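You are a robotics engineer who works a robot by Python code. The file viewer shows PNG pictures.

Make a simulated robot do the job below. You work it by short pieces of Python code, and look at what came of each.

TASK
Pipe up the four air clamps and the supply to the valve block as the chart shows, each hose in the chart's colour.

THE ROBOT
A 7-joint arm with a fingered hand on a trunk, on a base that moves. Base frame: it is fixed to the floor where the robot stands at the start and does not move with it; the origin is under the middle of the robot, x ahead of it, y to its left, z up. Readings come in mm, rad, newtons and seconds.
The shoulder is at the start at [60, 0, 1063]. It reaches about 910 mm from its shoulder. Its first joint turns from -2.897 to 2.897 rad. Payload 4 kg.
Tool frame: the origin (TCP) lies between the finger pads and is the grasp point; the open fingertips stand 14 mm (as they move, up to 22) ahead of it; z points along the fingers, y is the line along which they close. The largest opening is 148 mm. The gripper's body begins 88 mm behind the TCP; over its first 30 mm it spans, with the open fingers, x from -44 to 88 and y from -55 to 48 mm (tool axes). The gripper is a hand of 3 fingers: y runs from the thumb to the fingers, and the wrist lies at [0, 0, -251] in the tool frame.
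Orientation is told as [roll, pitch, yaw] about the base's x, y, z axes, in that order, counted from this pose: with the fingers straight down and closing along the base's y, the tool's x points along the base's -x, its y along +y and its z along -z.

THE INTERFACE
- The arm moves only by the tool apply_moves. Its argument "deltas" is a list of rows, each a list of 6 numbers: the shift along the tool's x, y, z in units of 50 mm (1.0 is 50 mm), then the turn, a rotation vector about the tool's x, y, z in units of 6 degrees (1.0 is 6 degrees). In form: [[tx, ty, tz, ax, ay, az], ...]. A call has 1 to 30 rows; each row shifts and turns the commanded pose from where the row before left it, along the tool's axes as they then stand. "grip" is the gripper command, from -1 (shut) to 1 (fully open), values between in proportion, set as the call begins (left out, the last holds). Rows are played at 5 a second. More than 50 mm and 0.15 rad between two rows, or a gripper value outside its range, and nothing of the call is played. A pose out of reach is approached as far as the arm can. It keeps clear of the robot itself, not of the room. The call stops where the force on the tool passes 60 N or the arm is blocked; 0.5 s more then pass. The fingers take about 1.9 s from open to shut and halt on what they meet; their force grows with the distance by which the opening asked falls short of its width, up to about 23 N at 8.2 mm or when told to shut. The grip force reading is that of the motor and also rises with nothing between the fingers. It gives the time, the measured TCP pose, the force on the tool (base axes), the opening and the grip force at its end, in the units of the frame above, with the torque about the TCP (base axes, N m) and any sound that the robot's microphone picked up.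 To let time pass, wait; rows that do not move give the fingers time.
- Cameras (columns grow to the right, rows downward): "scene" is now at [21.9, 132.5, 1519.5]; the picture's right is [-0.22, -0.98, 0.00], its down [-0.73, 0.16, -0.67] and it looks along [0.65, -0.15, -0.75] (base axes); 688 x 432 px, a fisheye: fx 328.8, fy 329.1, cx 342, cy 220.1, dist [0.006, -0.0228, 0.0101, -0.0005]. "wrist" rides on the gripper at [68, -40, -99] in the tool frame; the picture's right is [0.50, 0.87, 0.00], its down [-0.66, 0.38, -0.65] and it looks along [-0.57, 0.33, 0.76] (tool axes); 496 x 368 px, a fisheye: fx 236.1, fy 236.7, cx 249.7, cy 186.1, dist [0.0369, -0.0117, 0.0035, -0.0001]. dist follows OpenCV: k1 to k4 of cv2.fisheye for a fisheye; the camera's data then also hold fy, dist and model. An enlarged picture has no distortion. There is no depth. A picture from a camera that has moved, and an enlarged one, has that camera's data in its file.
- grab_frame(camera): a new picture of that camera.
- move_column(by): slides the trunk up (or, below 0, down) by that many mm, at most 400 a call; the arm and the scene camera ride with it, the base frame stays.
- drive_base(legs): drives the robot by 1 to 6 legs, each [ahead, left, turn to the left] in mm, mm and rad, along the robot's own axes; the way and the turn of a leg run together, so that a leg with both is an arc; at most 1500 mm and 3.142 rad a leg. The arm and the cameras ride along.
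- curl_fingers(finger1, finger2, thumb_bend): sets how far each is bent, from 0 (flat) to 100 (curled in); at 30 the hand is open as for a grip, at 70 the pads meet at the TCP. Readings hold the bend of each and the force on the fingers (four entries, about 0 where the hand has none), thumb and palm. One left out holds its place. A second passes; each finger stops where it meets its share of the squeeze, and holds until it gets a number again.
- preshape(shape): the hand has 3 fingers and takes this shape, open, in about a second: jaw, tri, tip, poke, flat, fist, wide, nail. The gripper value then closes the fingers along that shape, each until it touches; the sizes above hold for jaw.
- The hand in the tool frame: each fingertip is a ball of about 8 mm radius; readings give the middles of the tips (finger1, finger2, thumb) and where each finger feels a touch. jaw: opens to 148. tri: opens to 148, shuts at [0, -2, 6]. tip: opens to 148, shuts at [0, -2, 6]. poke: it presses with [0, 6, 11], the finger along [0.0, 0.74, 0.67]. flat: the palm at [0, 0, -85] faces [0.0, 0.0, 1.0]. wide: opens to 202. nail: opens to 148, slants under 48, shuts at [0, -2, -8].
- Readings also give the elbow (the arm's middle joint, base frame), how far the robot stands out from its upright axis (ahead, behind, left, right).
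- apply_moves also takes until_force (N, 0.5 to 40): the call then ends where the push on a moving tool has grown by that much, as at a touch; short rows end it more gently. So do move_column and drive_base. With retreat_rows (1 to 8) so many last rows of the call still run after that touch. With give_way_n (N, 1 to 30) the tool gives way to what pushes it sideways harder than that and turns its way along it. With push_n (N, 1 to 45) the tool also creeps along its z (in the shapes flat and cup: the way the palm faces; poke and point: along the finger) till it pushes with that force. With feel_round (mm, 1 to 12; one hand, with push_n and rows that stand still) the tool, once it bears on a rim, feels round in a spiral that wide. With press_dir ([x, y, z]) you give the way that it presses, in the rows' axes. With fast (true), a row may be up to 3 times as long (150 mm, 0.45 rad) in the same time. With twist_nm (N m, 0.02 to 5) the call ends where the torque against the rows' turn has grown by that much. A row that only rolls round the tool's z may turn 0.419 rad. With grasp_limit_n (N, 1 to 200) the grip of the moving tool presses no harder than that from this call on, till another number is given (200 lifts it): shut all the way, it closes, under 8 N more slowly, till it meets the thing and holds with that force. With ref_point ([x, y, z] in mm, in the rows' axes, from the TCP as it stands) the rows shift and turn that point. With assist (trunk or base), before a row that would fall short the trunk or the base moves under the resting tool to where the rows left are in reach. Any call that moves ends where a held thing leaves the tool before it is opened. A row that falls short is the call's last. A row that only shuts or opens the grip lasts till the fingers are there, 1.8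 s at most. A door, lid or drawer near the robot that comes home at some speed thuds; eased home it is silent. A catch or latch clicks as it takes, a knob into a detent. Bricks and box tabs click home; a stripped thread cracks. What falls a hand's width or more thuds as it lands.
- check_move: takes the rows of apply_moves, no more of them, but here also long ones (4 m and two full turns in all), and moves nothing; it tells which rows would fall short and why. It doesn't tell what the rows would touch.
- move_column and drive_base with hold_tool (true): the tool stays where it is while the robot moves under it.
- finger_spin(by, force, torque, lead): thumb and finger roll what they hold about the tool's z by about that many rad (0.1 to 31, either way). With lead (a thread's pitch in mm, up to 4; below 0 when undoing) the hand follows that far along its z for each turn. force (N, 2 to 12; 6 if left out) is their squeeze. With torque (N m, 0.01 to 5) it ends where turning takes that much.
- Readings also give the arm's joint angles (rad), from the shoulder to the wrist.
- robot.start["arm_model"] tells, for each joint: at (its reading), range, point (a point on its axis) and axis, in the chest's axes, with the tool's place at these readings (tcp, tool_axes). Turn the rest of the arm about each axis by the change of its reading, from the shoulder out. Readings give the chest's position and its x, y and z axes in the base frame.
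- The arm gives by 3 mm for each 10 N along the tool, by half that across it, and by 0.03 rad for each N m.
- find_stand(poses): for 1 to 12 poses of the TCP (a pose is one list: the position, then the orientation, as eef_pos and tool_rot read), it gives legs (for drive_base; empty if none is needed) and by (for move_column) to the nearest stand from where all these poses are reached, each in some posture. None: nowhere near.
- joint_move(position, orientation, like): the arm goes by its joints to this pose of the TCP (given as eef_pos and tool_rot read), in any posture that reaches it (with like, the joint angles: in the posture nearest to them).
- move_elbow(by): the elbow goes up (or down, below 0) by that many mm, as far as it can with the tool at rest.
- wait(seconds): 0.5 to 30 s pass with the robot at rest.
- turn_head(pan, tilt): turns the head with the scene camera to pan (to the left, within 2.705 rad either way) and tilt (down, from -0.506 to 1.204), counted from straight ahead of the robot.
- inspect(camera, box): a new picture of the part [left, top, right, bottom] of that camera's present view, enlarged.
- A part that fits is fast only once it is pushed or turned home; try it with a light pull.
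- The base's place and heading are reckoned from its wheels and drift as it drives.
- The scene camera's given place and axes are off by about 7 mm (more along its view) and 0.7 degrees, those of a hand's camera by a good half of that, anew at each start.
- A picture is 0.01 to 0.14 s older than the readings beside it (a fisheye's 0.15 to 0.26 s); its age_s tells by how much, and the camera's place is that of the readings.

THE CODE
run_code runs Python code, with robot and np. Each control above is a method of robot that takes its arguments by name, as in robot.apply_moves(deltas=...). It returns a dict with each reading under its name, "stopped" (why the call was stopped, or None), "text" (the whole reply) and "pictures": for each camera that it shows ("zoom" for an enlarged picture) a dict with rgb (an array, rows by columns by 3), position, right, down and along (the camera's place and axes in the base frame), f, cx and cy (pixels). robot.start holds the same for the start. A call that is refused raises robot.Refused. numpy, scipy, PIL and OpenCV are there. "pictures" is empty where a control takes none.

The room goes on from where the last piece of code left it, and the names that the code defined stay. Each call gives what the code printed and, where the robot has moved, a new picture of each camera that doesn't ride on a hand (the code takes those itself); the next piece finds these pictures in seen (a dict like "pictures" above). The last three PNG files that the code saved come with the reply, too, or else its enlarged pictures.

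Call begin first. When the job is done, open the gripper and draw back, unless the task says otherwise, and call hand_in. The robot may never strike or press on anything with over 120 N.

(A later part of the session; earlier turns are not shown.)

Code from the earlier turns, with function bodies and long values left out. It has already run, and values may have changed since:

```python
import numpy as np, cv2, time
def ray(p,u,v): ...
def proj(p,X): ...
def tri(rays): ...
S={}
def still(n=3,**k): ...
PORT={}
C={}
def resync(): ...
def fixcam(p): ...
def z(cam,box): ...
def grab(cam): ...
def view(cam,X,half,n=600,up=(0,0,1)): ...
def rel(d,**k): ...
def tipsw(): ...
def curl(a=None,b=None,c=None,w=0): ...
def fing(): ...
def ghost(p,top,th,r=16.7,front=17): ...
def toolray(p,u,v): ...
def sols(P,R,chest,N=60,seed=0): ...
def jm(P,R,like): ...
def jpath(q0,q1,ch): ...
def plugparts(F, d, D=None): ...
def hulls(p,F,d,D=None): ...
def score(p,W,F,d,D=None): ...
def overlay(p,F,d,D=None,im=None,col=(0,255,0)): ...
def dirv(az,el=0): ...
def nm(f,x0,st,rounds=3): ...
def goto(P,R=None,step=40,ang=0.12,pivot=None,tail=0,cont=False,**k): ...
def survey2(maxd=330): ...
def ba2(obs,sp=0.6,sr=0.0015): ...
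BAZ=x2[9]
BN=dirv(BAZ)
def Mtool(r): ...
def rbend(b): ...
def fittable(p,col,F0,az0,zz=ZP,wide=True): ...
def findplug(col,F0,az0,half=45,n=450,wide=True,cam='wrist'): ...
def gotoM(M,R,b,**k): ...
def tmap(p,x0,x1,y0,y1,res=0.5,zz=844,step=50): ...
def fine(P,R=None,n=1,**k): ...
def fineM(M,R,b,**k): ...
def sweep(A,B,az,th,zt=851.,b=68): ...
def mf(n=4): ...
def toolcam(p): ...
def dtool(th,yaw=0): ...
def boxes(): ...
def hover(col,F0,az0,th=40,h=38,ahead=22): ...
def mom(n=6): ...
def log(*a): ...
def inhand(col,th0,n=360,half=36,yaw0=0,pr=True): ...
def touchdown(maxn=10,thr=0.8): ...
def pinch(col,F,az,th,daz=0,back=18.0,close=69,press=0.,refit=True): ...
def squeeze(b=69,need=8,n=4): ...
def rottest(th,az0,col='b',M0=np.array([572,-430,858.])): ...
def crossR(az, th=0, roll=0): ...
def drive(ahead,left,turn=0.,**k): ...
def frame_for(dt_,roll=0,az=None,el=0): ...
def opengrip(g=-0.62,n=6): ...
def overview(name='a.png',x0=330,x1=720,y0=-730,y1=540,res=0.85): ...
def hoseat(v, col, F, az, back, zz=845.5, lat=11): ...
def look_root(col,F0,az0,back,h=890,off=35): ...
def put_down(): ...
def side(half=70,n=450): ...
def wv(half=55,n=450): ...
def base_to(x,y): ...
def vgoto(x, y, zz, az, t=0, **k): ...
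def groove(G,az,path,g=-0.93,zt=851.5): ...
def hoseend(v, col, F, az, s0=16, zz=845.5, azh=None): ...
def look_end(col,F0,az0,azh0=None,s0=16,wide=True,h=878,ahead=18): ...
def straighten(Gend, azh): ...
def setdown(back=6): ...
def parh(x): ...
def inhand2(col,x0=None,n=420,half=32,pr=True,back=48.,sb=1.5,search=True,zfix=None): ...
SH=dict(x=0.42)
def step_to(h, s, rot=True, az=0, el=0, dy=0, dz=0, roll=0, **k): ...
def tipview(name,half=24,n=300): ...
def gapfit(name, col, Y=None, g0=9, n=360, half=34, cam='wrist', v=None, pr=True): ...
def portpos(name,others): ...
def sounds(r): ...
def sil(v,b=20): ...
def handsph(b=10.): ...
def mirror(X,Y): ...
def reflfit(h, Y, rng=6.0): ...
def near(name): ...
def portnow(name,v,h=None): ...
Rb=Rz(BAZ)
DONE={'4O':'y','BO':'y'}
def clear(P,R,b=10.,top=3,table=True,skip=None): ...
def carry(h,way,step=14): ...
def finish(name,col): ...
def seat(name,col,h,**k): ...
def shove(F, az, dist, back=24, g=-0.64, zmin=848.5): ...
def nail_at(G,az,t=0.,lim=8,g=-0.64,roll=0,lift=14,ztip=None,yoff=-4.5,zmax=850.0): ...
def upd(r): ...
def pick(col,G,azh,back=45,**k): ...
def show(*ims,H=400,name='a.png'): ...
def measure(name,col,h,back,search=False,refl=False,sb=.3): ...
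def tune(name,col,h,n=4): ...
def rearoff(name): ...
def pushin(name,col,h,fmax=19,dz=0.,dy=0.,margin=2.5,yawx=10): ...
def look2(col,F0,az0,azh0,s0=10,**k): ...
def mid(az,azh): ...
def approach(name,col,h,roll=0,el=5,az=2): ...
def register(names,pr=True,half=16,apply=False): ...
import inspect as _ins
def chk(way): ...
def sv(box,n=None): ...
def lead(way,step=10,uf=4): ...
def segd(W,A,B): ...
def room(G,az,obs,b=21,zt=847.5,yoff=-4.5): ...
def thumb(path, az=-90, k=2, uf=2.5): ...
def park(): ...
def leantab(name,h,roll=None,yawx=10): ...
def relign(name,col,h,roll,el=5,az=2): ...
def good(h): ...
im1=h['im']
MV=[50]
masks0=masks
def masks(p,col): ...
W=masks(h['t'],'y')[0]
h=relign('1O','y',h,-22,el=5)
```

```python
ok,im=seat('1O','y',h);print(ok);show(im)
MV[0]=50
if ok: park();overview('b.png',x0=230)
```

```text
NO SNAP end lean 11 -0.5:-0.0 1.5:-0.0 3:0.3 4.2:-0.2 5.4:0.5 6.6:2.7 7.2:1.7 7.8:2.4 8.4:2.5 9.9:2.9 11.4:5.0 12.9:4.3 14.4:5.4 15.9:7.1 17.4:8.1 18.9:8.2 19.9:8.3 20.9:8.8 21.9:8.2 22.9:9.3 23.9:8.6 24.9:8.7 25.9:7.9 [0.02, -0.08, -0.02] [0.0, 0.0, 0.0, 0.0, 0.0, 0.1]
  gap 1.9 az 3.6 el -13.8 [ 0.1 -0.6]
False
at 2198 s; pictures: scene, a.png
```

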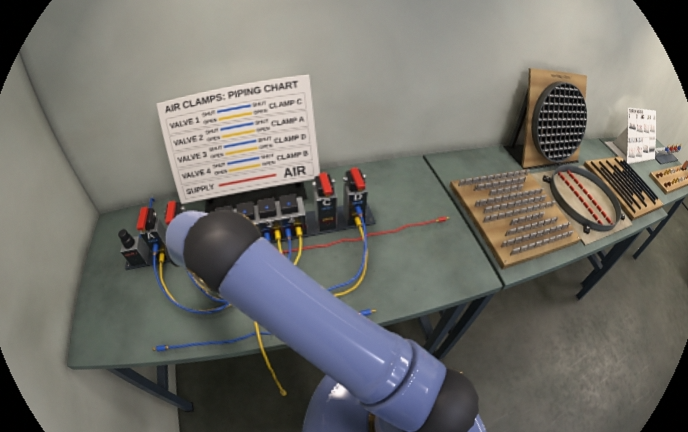

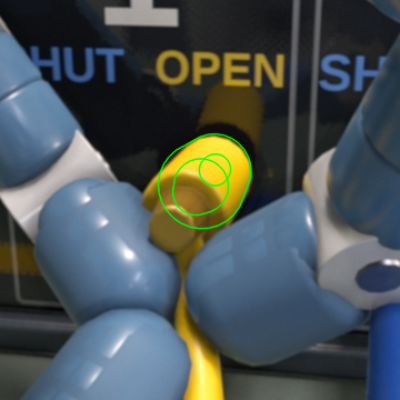

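```python
I=SH['I'];lg=[]
for i in range(10):
    r=rel(-BN*1.5,tail=4);f=Rb.T@(np.array(r['mean force'])-I['f0']);lg.append(f.round(1).tolist())
    if f[0]>-0.7:break
print(lg,r['fingertips'],r['finger forces'],r['gripper_width'])
MV[0]=125
x,im=gapfit('1O','y')
v=view('wrist',PORT['1O']-BN*20,40,500)
show(im,v['rgb'])
```

```text
[[-7.2, 0.3, -1.5], [-6.3, 0.4, -1.9], [-5.0, 0.6, -1.9], [-3.8, 0.2, -2.0], [-2.2, 0.1, -1.0], [-1.3, 0.4, -0.5], [-0.5, 0.3, 0.4]] [[8.1, 5.5, -8.4], [-3.4, 5.0, -10.5], [0.0, -11.1, -7.3]] [0.1, 0.0, 0.0, 0.0, 0.0, 0.0] 2.7
  gap -1.0 az -2.9 el 10.3 [-0.1 -0.1]
at 2207 s; pictures: scene, a.png
```

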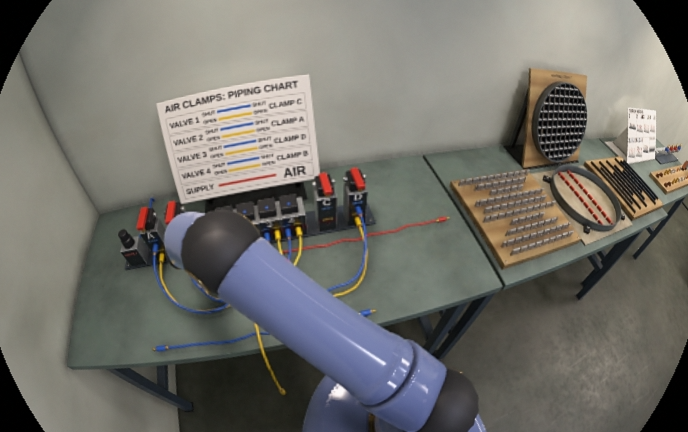

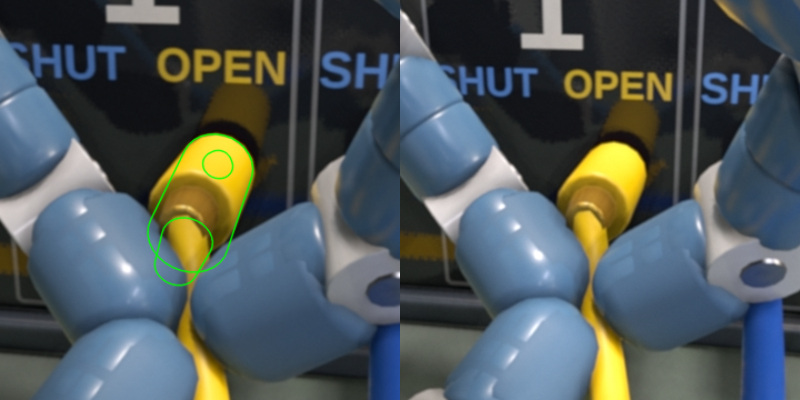

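```python
Y=SH['Y'];print(Y,I['Yc'],I['Q'])
print((tipsw()-Y)@Rb)
print('Q',(S['P']+S['R']@I['Q']-Y)@Rb,'pinch',(S['P']+S['R']@np.array([0,-3,-7.])-Y)@Rb)
v=view('wrist',Y-BN*18,30,600);print((v['position']-Y)@Rb)
ims=[]
for g_,el_ in ((0,0),(3,0),(3,-4),(5,-4)):
    d=dirv(BAZ,el_);ims.append(overlay(v,Y-d*g_,d))
show(*ims)
```

```text
[687.472 -33.419 882.838] [687.679 -34.925 883.332] [-13.172  -3.739  -8.085]
[[-54.443   4.53  -12.548]
 [-45.593   6.761  -5.226]
 [-46.904  -9.884  -3.729]]
Q [-35.946  -0.4     0.548] pinch [-46.751  -2.398  -6.833]
[-152.415  -22.447   51.662]
at 2207 s; pictures: a.png
```

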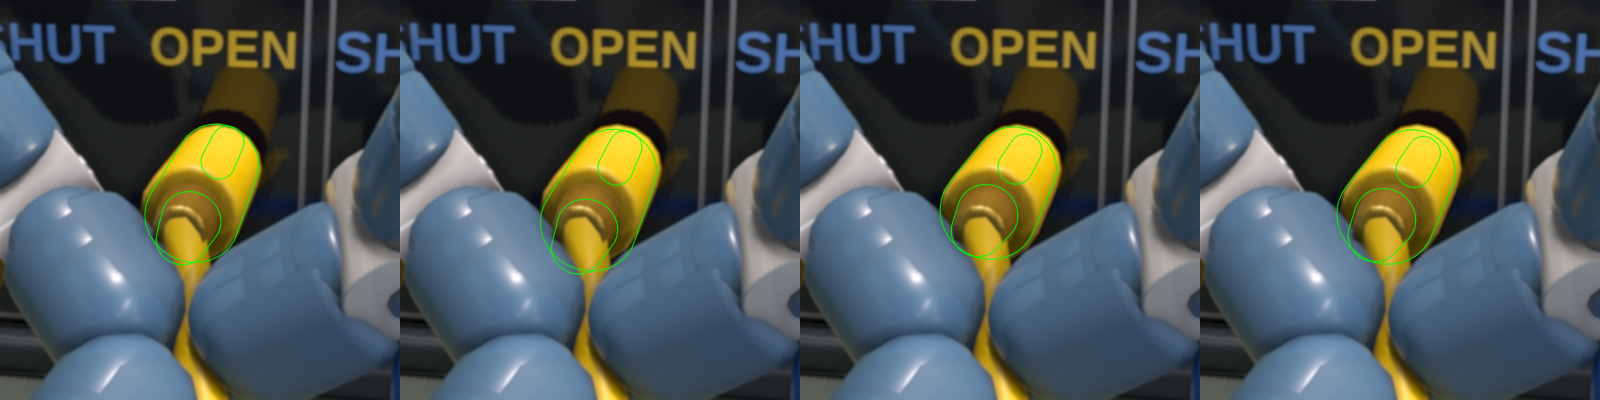

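```python
def fitin(name,col,x0=(3,0,0),n=600,half=30):
    Y=SH['Y'];v=view('wrist',Y-BN*18,half,n)
    hsv=cv2.cvtColor(v['rgb'],cv2.COLOR_RGB2HSV)
    return v
def tipsrel(): return ((tipsw()-SH['Y'])@Rb).round(1)
ims=[]
for i in range(2):
    r=rel([0,0,-2.0],tail=4);f=Rb.T@(np.array(r['mean force'])-I['f0']);print(f.round(1),tipsrel().tolist())
    v=view('wrist',Y-BN*18,30,600);ims.append(overlay(v,Y-dirv(BAZ,0)*3,dirv(BAZ,0)))
show(*ims,v['rgb'])
```

```text
[-1.6 -0.1  0.1] [[-53.1, 5.2, -14.7], [-44.3, 7.4, -7.4], [-45.6, -9.2, -5.9]]
[-2.1  0.1  0.7] [[-53.3, 5.4, -14.2], [-44.5, 7.6, -6.9], [-45.8, -9.0, -5.4]]
at 2209 s; pictures: scene, a.png
```

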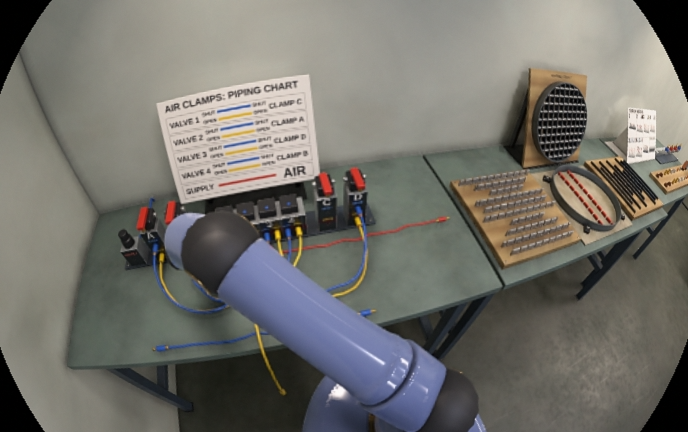

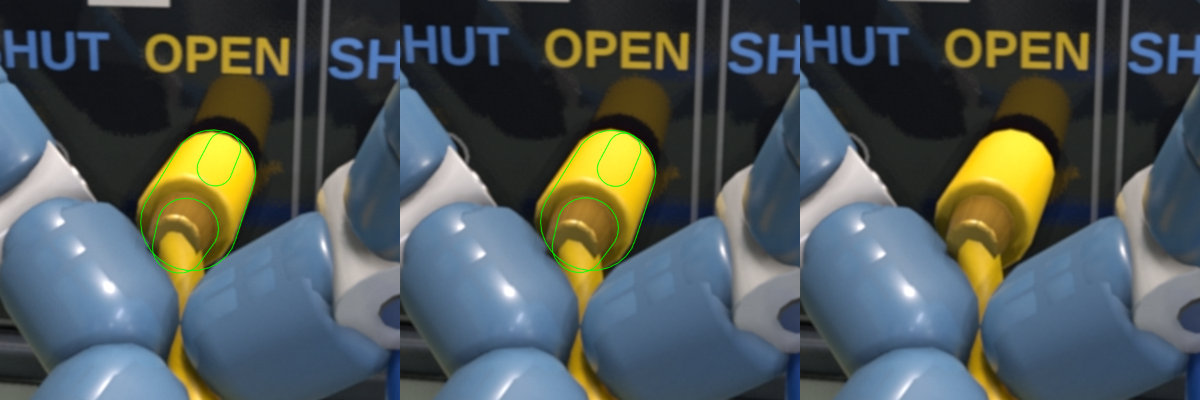

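```python
def tipsc(): return ((C['P']+np.array(S['r']['fingertips'])@C['R'].T-SH['Y'])@Rb)
t0=tipsc();print(t0.round(1))
tc=np.array(S['r']['fingertips'])
still(6,grip=-0.84)
midp=(t0[1]+t0[2])/2
d=np.array([-44.0-t0[1][0],-midp[1],-midp[2]-0.5]);print('shift',d)
rel(Rb@d,step=1.5,tail=4,cont=True)
v1=view('wrist',Y-BN*18,36,500)
r=still(9,grip=-1,grasp_limit_n=12);print(r['gripper_width'],r['grasp_force'],r['finger forces'],(Rb.T@(mf(4)-I['f0'])).round(1),tipsc().round(1))
v=view('wrist',Y-BN*18,36,500);print(clear(C['P']+BN*8,C['R'],b=10,table=False))
show(v1['rgb'],overlay(v,Y-dirv(BAZ,0)*3,dirv(BAZ,0)),v['rgb'])
```

```text
[[-51.6   3.3 -16.4]
 [-42.7   5.6  -9.2]
 [-43.9 -11.1  -7.5]]
shift [-1.333  2.741  7.871]
4.3 11.8 [0.1, 0.7, 0.0, 0.0, 0.0, 0.0] [-1.5 -0.2  0.9] [[-54.3   6.1  -8.8]
 [-41.    8.9  -1.6]
 [-44.5  -8.4  -0.1]]
[(2.6, 'plug2S', (0, -32, -14)), (3.7, 'block', (-45, 26, -41)), (16.8, 'sol', (-45, 26, -41))]
at 2217 s; pictures: scene, a.png
```

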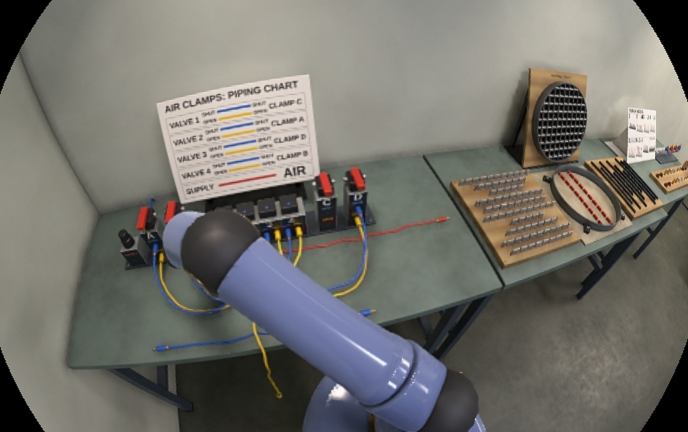

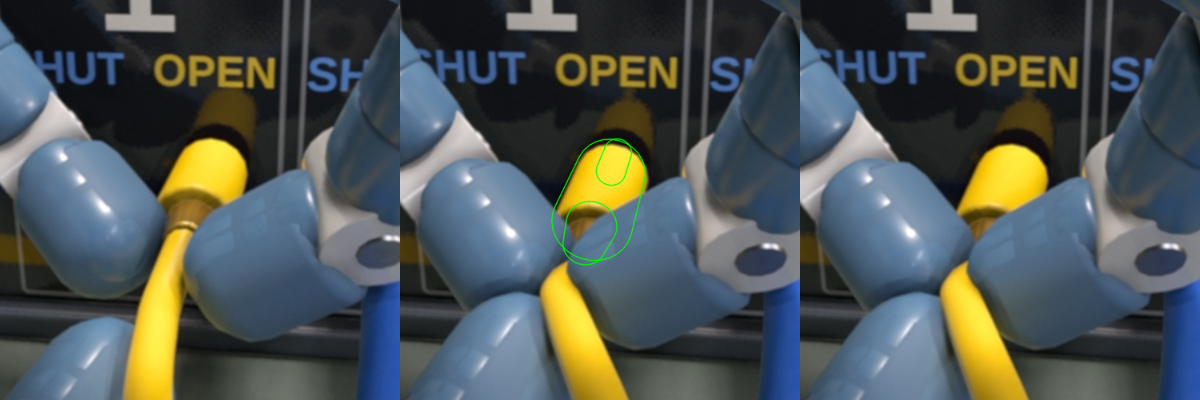

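```python
def shovehome(n=11,fmax=19):
    lg=[]
    for i in range(n):
        r=rel(BN*1.0,tail=4);f=Rb.T@(np.array(r['mean force'])-SH['I']['f0']);sn=sounds(r);lg.append(f.round(1).tolist())
        if sn or -f[0]>fmax or r.get('stopped'): break
    print(lg,sn,r['finger forces']);return bool(sn) and 'snap' in ' '.join(sn)
ok=shovehome()
if ok: im=finish('1O','y');show(im)
else: v=view('wrist',Y-BN*18,36,500);show(v['rgb'])
```

```text
goto off by [-8.073  3.447  0.764] 0.017 
[[-2.4, -0.0, 0.7], [-4.0, 0.6, 1.2], [-4.3, 0.4, 1.2], [-5.9, 0.6, 1.4], [-6.9, -0.1, 0.9], [-8.3, 0.1, 1.2], [-9.7, -0.4, 2.2], [-11.3, -0.5, 1.0], [-12.8, -0.2, 2.2], [-13.7, -0.6, 3.1], [-16.2, -0.7, 1.9]] [] [0.0, 3.7, 0.0, 0.1, 6.6, 0.0]
at 2231 s; pictures: scene, a.png
```

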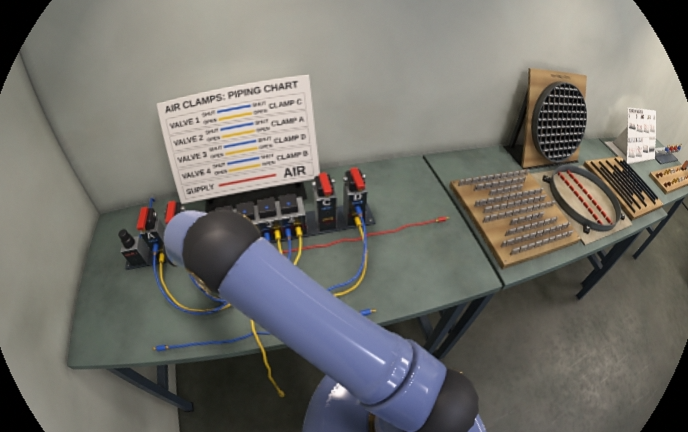

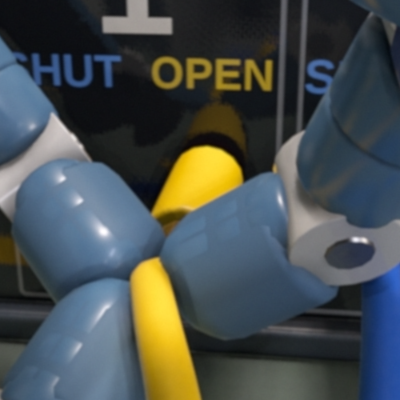

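```python
print(tipsrel())
v=view('wrist',Y-BN*18,30,600);ims=[overlay(v,Y-dirv(BAZ+a,e)*3.5,dirv(BAZ+a,e)) for a,e in((0,0),(-5,0),(0,5))]
r=rel(-BN*4,step=1.5,tail=4);print((Rb.T@(np.array(r['mean force'])-I['f0'])).round(1),tipsrel())
v2=view('wrist',Y-BN*18,30,600)
show(*ims,overlay(v2,Y-dirv(BAZ)*3.5,dirv(BAZ)))
```

```text
[[-52.    9.7  -7.2]
 [-41.   12.6  -1.2]
 [-43.9  -4.4   1.6]]
[-7.2  0.8  1.7] [[-52.4   8.1  -7.1]
 [-41.4  11.   -1.1]
 [-44.3  -6.    1.7]]
at 2233 s; pictures: scene, a.png
```

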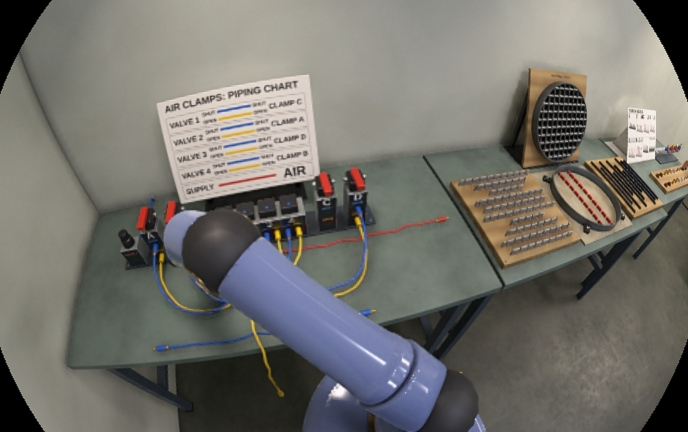

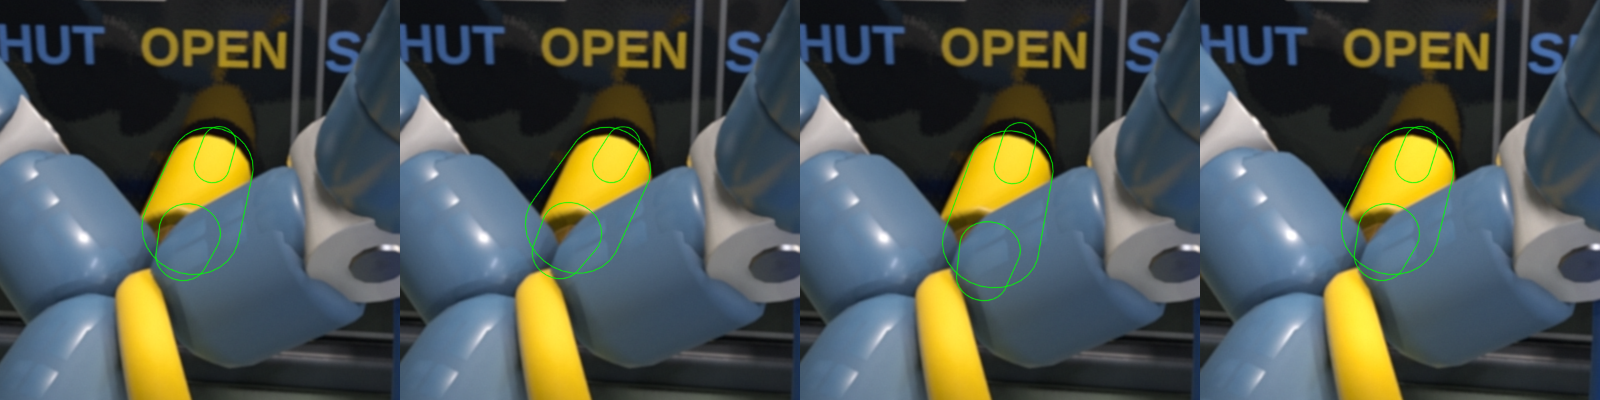

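```python
def rings(v,gap,col=(0,255,0)):
    im=v['rgb'].copy();a=np.linspace(0,2*np.pi,50)
    for s_,r_ in ((gap,7),(gap+26,7),(gap+34,3.6)):
        P_=SH['Y']-BN*s_+(Rb@np.c_[0*a,np.cos(a),np.sin(a)].T).T*r_
        cv2.polylines(im,[np.round(proj(v,P_)*8).astype(np.int32)],True,col,1,cv2.LINE_AA,3)
    return im
r=rel(-BN*3,step=1.5,tail=4);print((Rb.T@(np.array(r['mean force'])-I['f0'])).round(1))
ims=[rings(view('wrist',Y-BN*18,28,500),3.5)]
for i in range(2):
    r=rel([0,0,1.8],tail=4);print((Rb.T@(np.array(r['mean force'])-I['f0'])).round(1),tipsrel().tolist())
    ims.append(rings(view('wrist',Y-BN*18,28,500),3.5))
show(*ims)
```

```text
[-3.1  0.2  1.5]
[-4.2  0.5  0.1] [[-52.8, 7.1, -5.9], [-41.7, 10.0, 0.1], [-44.7, -7.0, 2.9]]
[-4.6  0.2  0.1] [[-53.3, 9.5, -3.4], [-42.3, 12.4, 2.6], [-45.2, -4.6, 5.4]]
at 2236 s; pictures: scene, a.png
```

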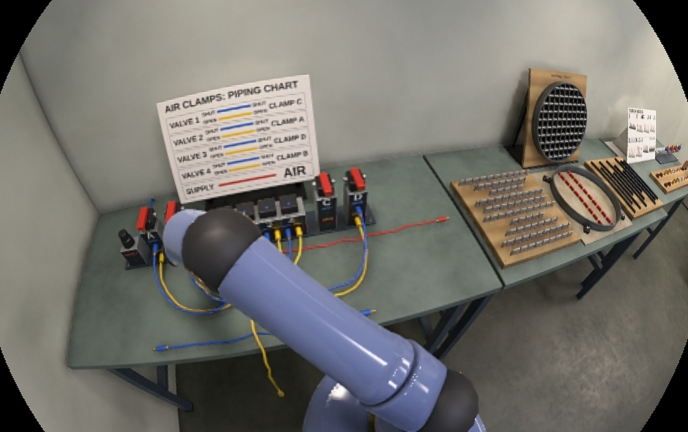

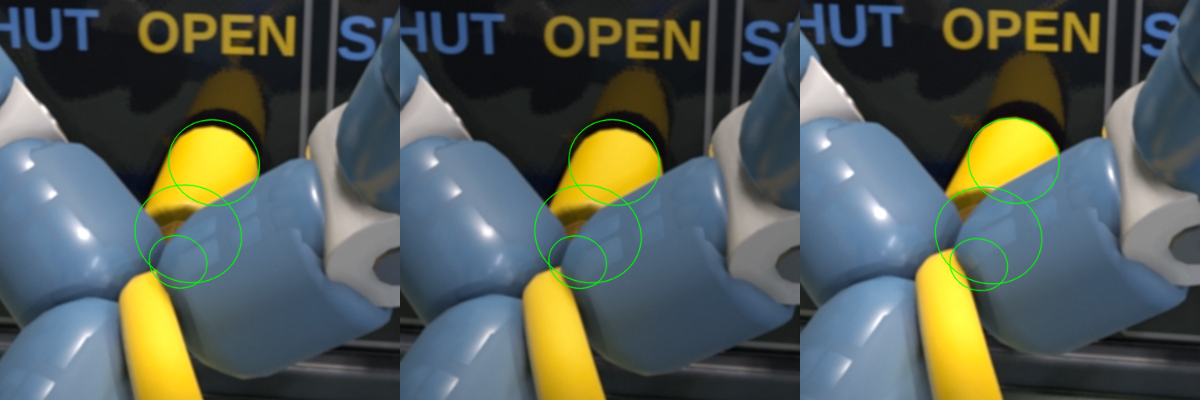

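```python
ok=shovehome(n=12,fmax=18)
if ok: im=finish('1O','y');show(im)
else: v=view('wrist',Y-BN*18,28,500);show(rings(v,3.5));print(tipsrel())
```

```text
[[-4.1, 0.1, -0.1], [-6.2, 0.3, -0.1], [-9.3, 0.2, 0.8], [-10.2, -0.0, 0.6], [-11.0, -0.1, 0.2], [-8.7, -0.4, 0.5]] ['heard: snap'] [0.0, 1.7, 0.0, 0.0, 0.1, 0.0]
  pull [-3.3, -1.6, -0.4, 3.0]
  gap 13.8 az 7.3 el 12.1 [0.1 0.4]
  DONE ['4O', 'BO', '4S', 'BS', '3O', 'DO', '3S', 'DS', '2O', 'AO', '2S', 'AS']
at 2256 s; pictures: scene, a.png
```

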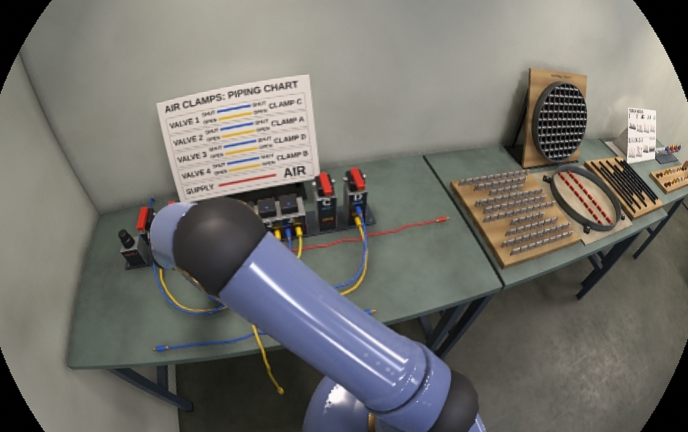

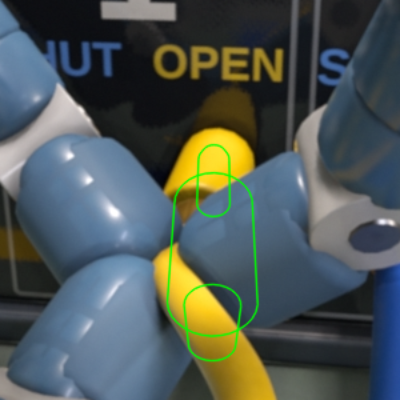

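```python
still(3);resync();MV[0]=50
vgoto(590,30,925,-15)
v=view('wrist',PORT['1O']-BN*15-[0,30,0],60,600)
DONE['1O']='y'
park();overview('b.png',x0=230);show(v['rgb'],sv([200,190,330,290]))
```

```text
q [ 1.009  0.723 -0.105  1.061  0.07   1.365 -1.981]
at 2266 s; pictures: scene, b.png, a.png
```

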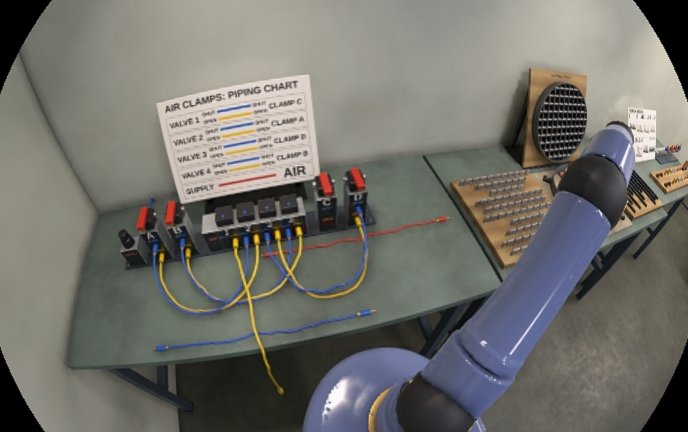

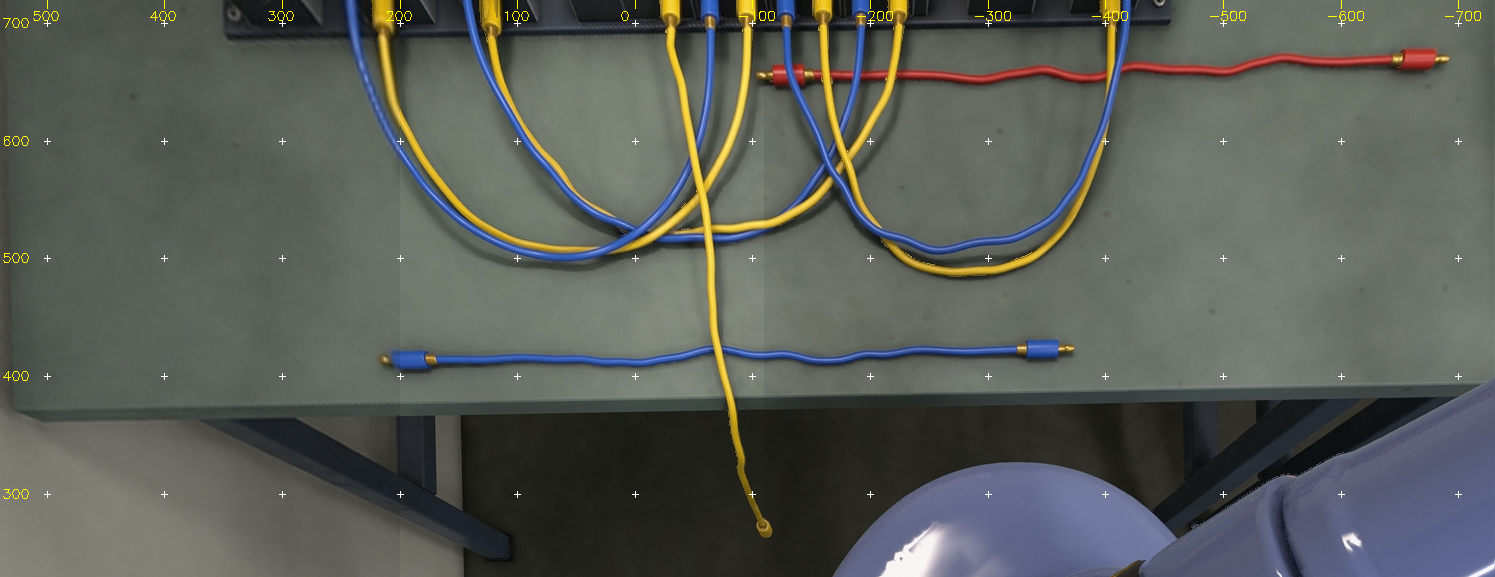

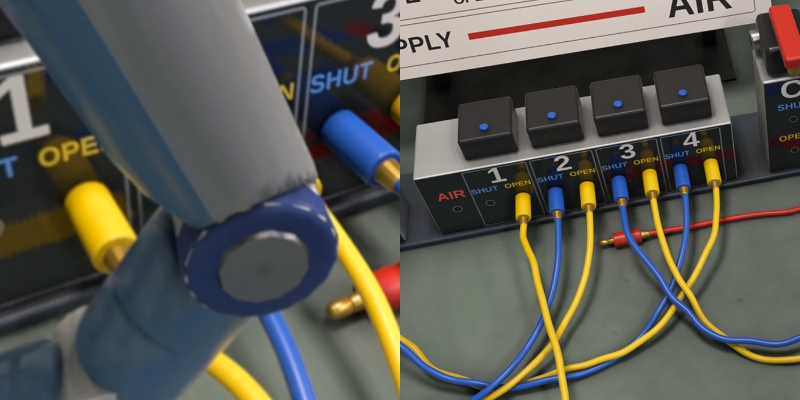

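```python
vgoto(500,-400,1040,0);still(3,grip=-0.5)
vs=[]
for y_ in (-130,10):
    vgoto(400,y_,950,0);vs.append(grab('wrist'));print(S['q'])
def hose3d(vs,col,xs,y0,y1):
    out=[]
    Ws=[masks(v,col)[0] for v in vs]
    for x in xs:
        yy,zz=np.meshgrid(np.arange(y0,y1,0.5),np.arange(740,880,0.5));P_=np.stack([np.full_like(yy,x),yy,zz],-1);m=np.ones(yy.shape,bool)
        for v,W in zip(vs,Ws):
            u=proj(v,P_.reshape(-1,3)).astype(np.float32).reshape(*yy.shape,2);m&=cv2.remap(W,u[...,0],u[...,1],cv2.INTER_NEAREST)>0
        if m.any(): out.append((x,yy[m].mean(),zz[m].mean(),m.sum(),yy[m].std()))
    return np.array(out)
print(hose3d(vs,'y',range(200,450,10),-160,-40).round(1))
show(vs[0]['rgb'],vs[1]['rgb'])
```

```text
[-0.243  0.304  0.463  2.251 -0.23   0.63  -0.702]
[-0.555  0.538  0.45   1.881 -0.316  0.798 -0.403]
[[ 330.   -74.2  743.7  137.     1.2]
 [ 340.   -74.6  765.6 1959.     3.5]
 [ 350.   -76.3  798.  1104.     2.3]
 [ 360.   -75.6  817.9 1074.     2.5]
 [ 370.   -76.4  833.7  920.     2.4]
 [ 380.   -74.7  841.3  554.     1.7]
 [ 390.   -72.3  848.4  471.     1.8]
 [ 400.   -70.2  847.1  174.     1.4]
 [ 440.   -65.6  869.7  385.     1.9]]
at 2273 s; pictures: scene, a.png
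```

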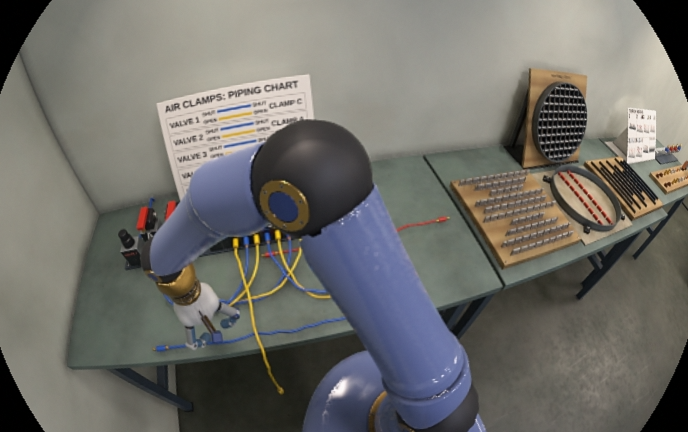

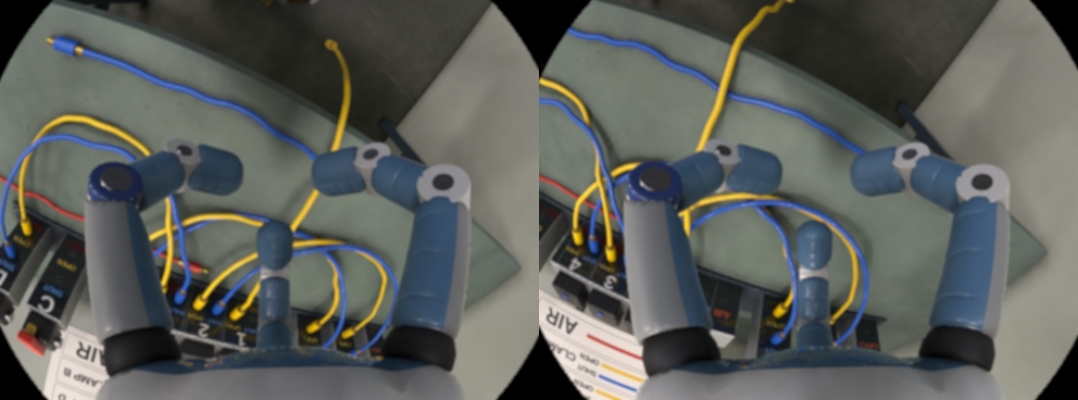

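```python
vs=[]
for y_ in (20,-110):
    vgoto(470,y_,945,0);vs.append(grab('wrist'))
H3=hose3d(vs,'y',range(370,480,10),-100,-40);print(H3.round(1))
show(tmap(vs[0],340,520,-170,30,res=0.5,zz=843),tmap(vs[1],340,520,-170,30,res=0.5,zz=843))
```

```text
[[410.  -68.2 854.3 238.    1.2]
 [420.  -67.4 859.8 355.    1.6]
 [430.  -66.5 863.1 376.    1.7]
 [440.  -66.8 867.9 338.    1.5]
 [450.  -66.5 870.9 317.    1.5]
 [460.  -66.4 873.5 279.    1.7]]
at 2275 s; pictures: scene, a.png
```

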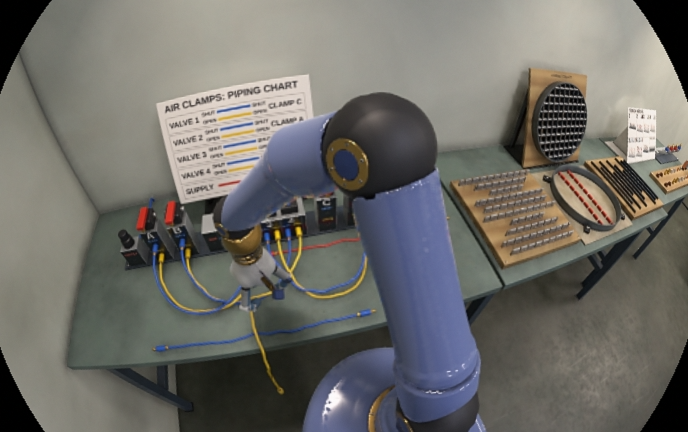

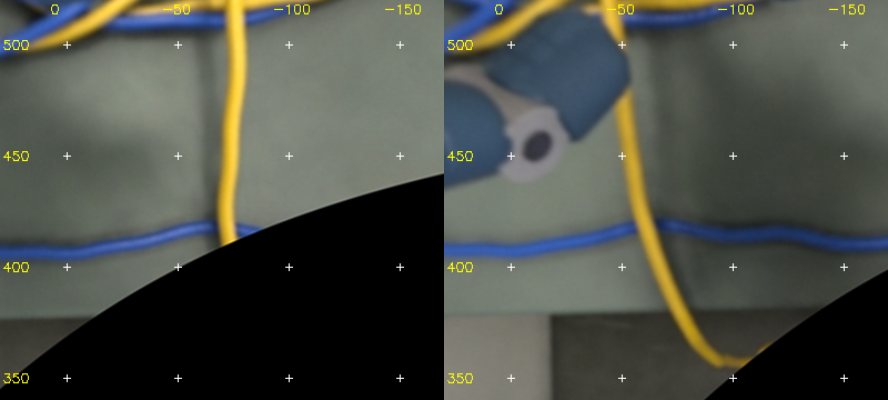

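```python
still(3,grip=-0.62)
R=crossR(2,15);piv=np.array([0,-4.5,-8.]);G=np.array([419,-67.6,858.0]);P=G-R@piv
print(clear(P,R,b=22))
goto(P+[0,0,45],R,step=20,tail=2,cont=True);fine(P+[0,0,15],R);fine(P,R,step=2,until_force=3)
r=still(9,grip=-1,grasp_limit_n=10);print(r['gripper_width'],r['grasp_force'])
im1=grab('wrist')['rgb']
lead([((425,-65,890),4,5)],step=6)
show(im1,grab('wrist')['rgb'])
```

```text
[(4.5, 'table', (38, 22, -14)), (184.0, 'plug1O', (-52, 30, -41)), (186.6, 'plug2S', (-52, 30, -41))]
3.1 10.3
(425, -65, 890) f [0.1, 0.0, -0.21] w 3.1 9.8 None
at 2287 s; pictures: scene, a.png
```

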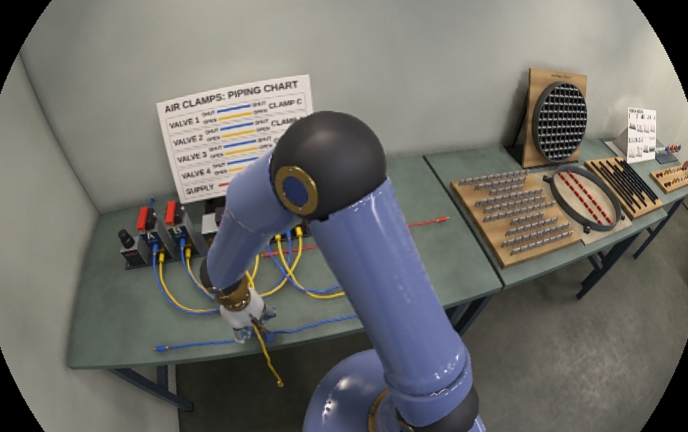

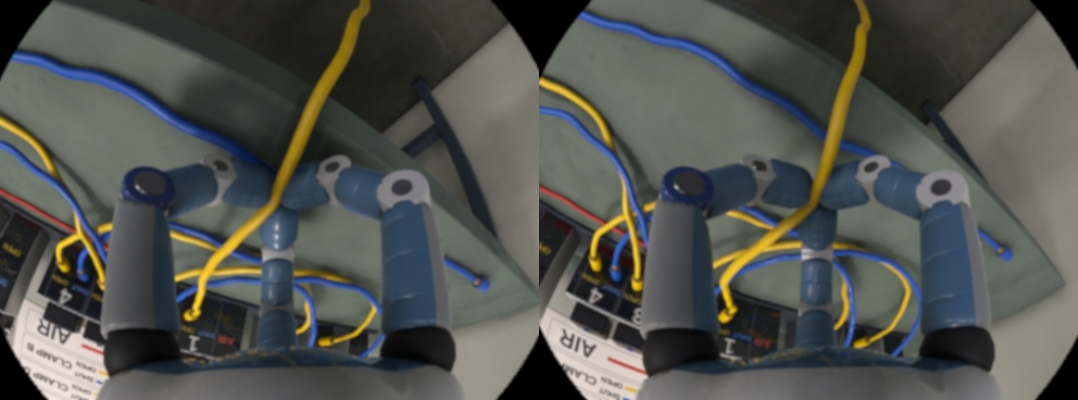

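```python
way=[((432,-66,930),6,-5),((450,-70,980),8,-18),((485,-78,1030),12,-30),((505,-85,1045),15,-34)]
chk(way+[((520,-150,1030),40,-34),((530,-195,990),60,-28),((510,-200,935),68,-12),((495,-195,890),70,0)])
lead(way,step=6,uf=3)
show(grab('scene')['rgb'],grab('wrist')['rgb'])
```

```text
11 every row is in reach
fingertips at the last pose, as now bent (base frame): [[485.0, -204.0, 900.0], [490.0, -189.0, 900.0], [503.0, -202.0, 900.0]]
(432, -66, 930) f [-0.34, -0.18, -0.2] w 2.8 10.0 None
(450, -70, 980) f [-0.06, -0.29, -0.57] w 2.9 10.2 None
(485, -78, 1030) f [-0.08, -0.18, -0.08] w 2.9 10.0 None
(505, -85, 1045) f [0.13, 0.07, -0.26] w 2.9 10.1 None
at 2300 s; pictures: scene, a.png
```

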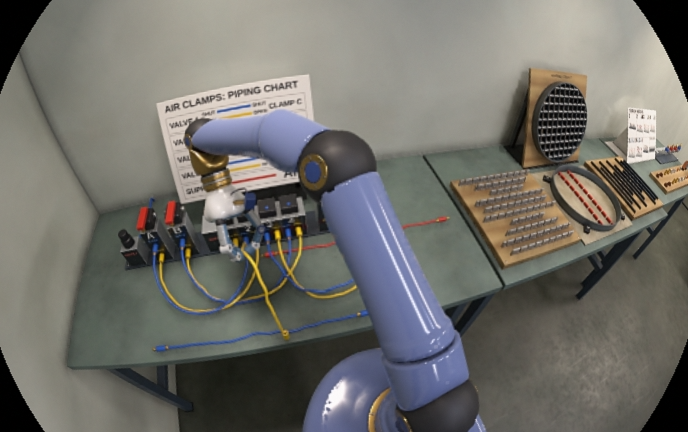

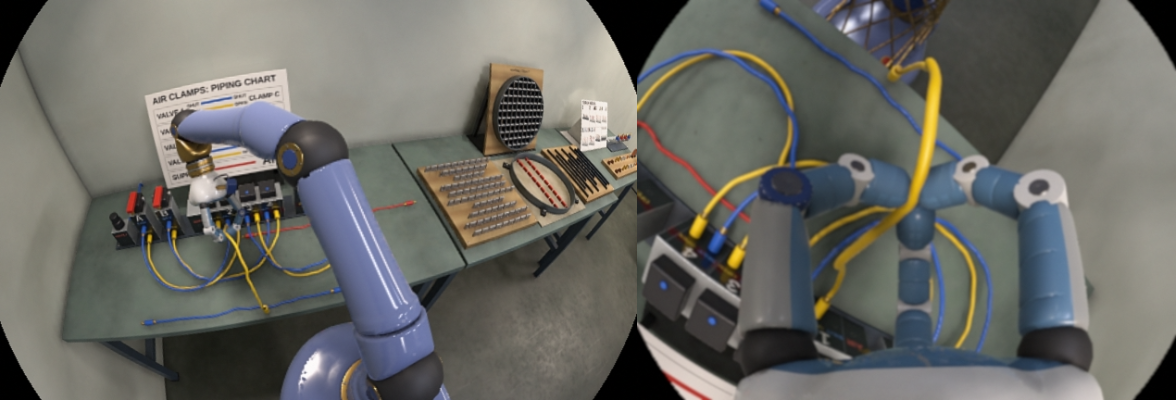

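```python
gs=z('scene',[256,304,316,364]);gw=z('wrist',[207,36,267,96])
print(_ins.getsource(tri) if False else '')
g1=grab('scene');g2=grab('wrist')
print(tri([(g1['position'],ray(g1,286,334)),(g2['position'],ray(g2,237,66))]))
show(gs['rgb'],gw['rgb'])
```

```text
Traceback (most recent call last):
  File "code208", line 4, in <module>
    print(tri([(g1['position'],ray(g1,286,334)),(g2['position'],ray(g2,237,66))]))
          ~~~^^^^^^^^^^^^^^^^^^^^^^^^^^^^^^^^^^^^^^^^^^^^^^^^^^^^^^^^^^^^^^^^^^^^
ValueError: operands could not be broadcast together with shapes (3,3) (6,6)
at 2301 s; pictures: 3230_zoom.png, 3231_zoom.png
```

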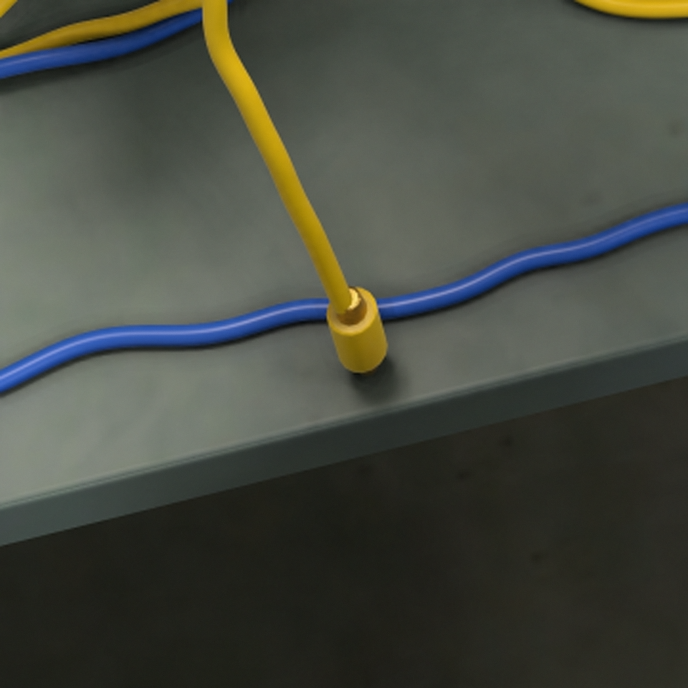

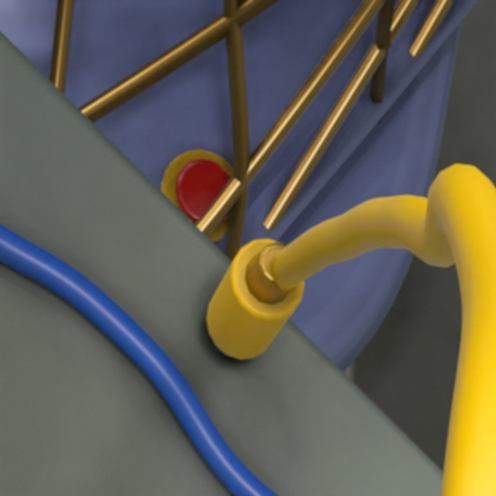

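```python
way=[((525,-88,1062),18,-42),((530,-130,1055),42,-44),((525,-175,1030),62,-46)]
chk(way+[((520,-200,990),66,-40),((510,-205,940),70,-25),((500,-200,895),72,0)])
lead(way,step=6,uf=3)
show(grab('scene')['rgb'],grab('wrist')['rgb'])
```

```text
9 would fall short: row 1, 2, 3, 4 (row 1: joint 6 at its end (1 is at the shoulder); short by 5.0 mm and 0.035 rad; another posture of the arm reaches the last pose; with assist the robot looks for a place from which the rows are in reach)
fingertips at the last pose, as now bent (base frame): [[491.0, -209.0, 904.0], [495.0, -194.0, 905.0], [508.0, -207.0, 905.0]]
(525, -88, 1062) f [0.2, -0.1, 0.2] w 2.9 9.8 None
at 2303 s; pictures: scene, a.png
```

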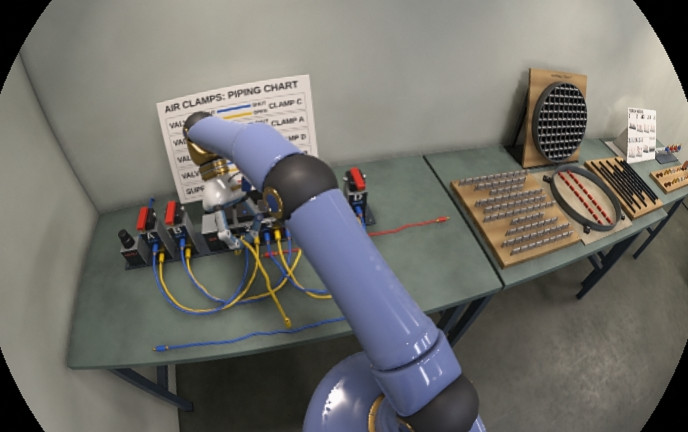

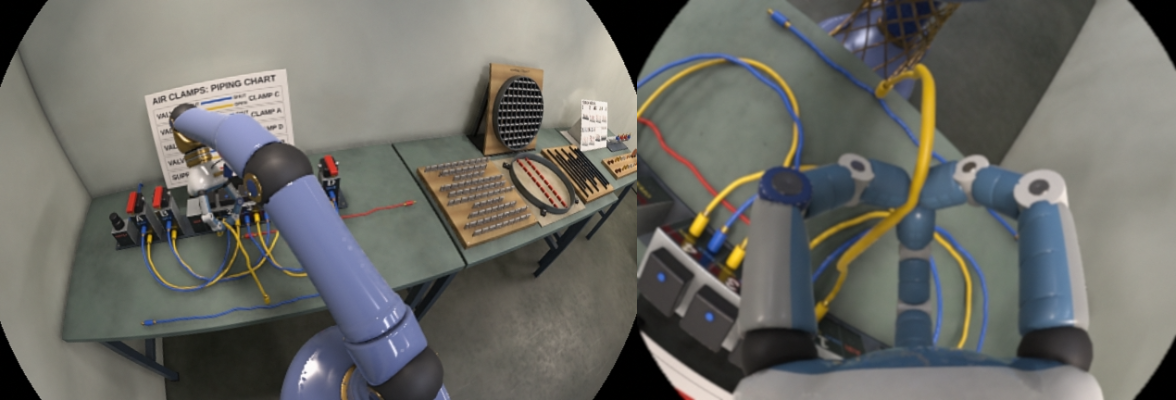

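```python
way=[((535,-125,1060),40,-33),((538,-163,1042),62,-31)]
chk(way+[((520,-190,990),66,-28),((510,-200,940),70,-18),((500,-200,895),72,0)])
lead(way,step=6,uf=3)
show(grab('scene')['rgb'],grab('wrist')['rgb']);print(S['q'])
```

```text
8 every row is in reach
fingertips at the last pose, as now bent (base frame): [[490.0, -207.0, 899.0], [494.0, -192.0, 901.0], [507.0, -205.0, 901.0]]
(535, -125, 1060) f [0.15, 0.0, -1.53] w 2.9 9.9 None
(538, -163, 1042) f [0.4, 1.1, -1.75] w 2.9 9.8 None
[-0.346  0.688  0.342  1.386 -0.436  1.592 -1.868]
at 2309 s; pictures: scene, a.png
```

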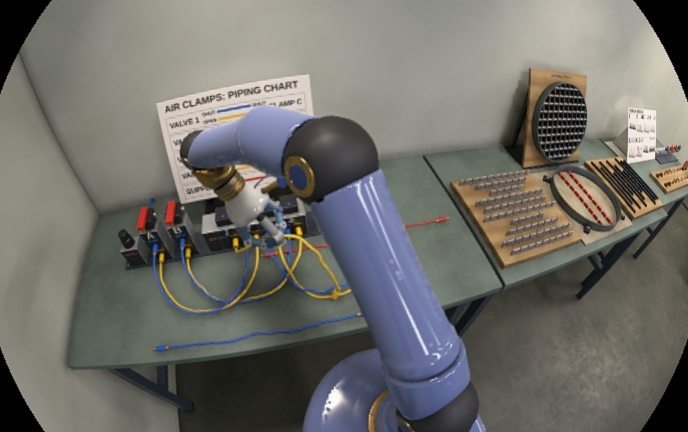

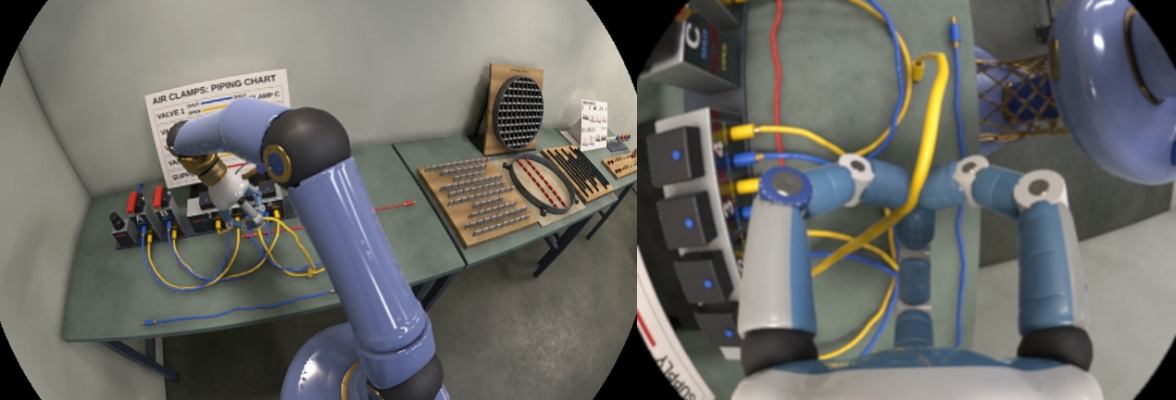

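```python
ims=[]
for w in [((520,-170,1015),62,-28),((505,-185,970),68,-22),((498,-190,925),74,-12),((495,-188,890),78,0)]:
    if not lead([w],step=5,uf=3):break
    ims.append(grab('wrist')['rgb'])
show(*ims[1:]);print(S['q'])
```

```text
(520, -170, 1015) f [-0.19, 0.24, -0.27] w 3.1 10.4 None
(505, -185, 970) f [-0.45, -0.06, -0.14] w 3.1 10.0 None
(498, -190, 925) f [0.1, -0.04, -0.44] w 3.1 9.9 None
(495, -188, 890) f [-0.39, -0.76, 0.07] w 3.1 10.2 None
[-0.038  0.569  0.422  2.119 -0.48   0.506 -2.098]
at 2319 s; pictures: scene, a.png
```

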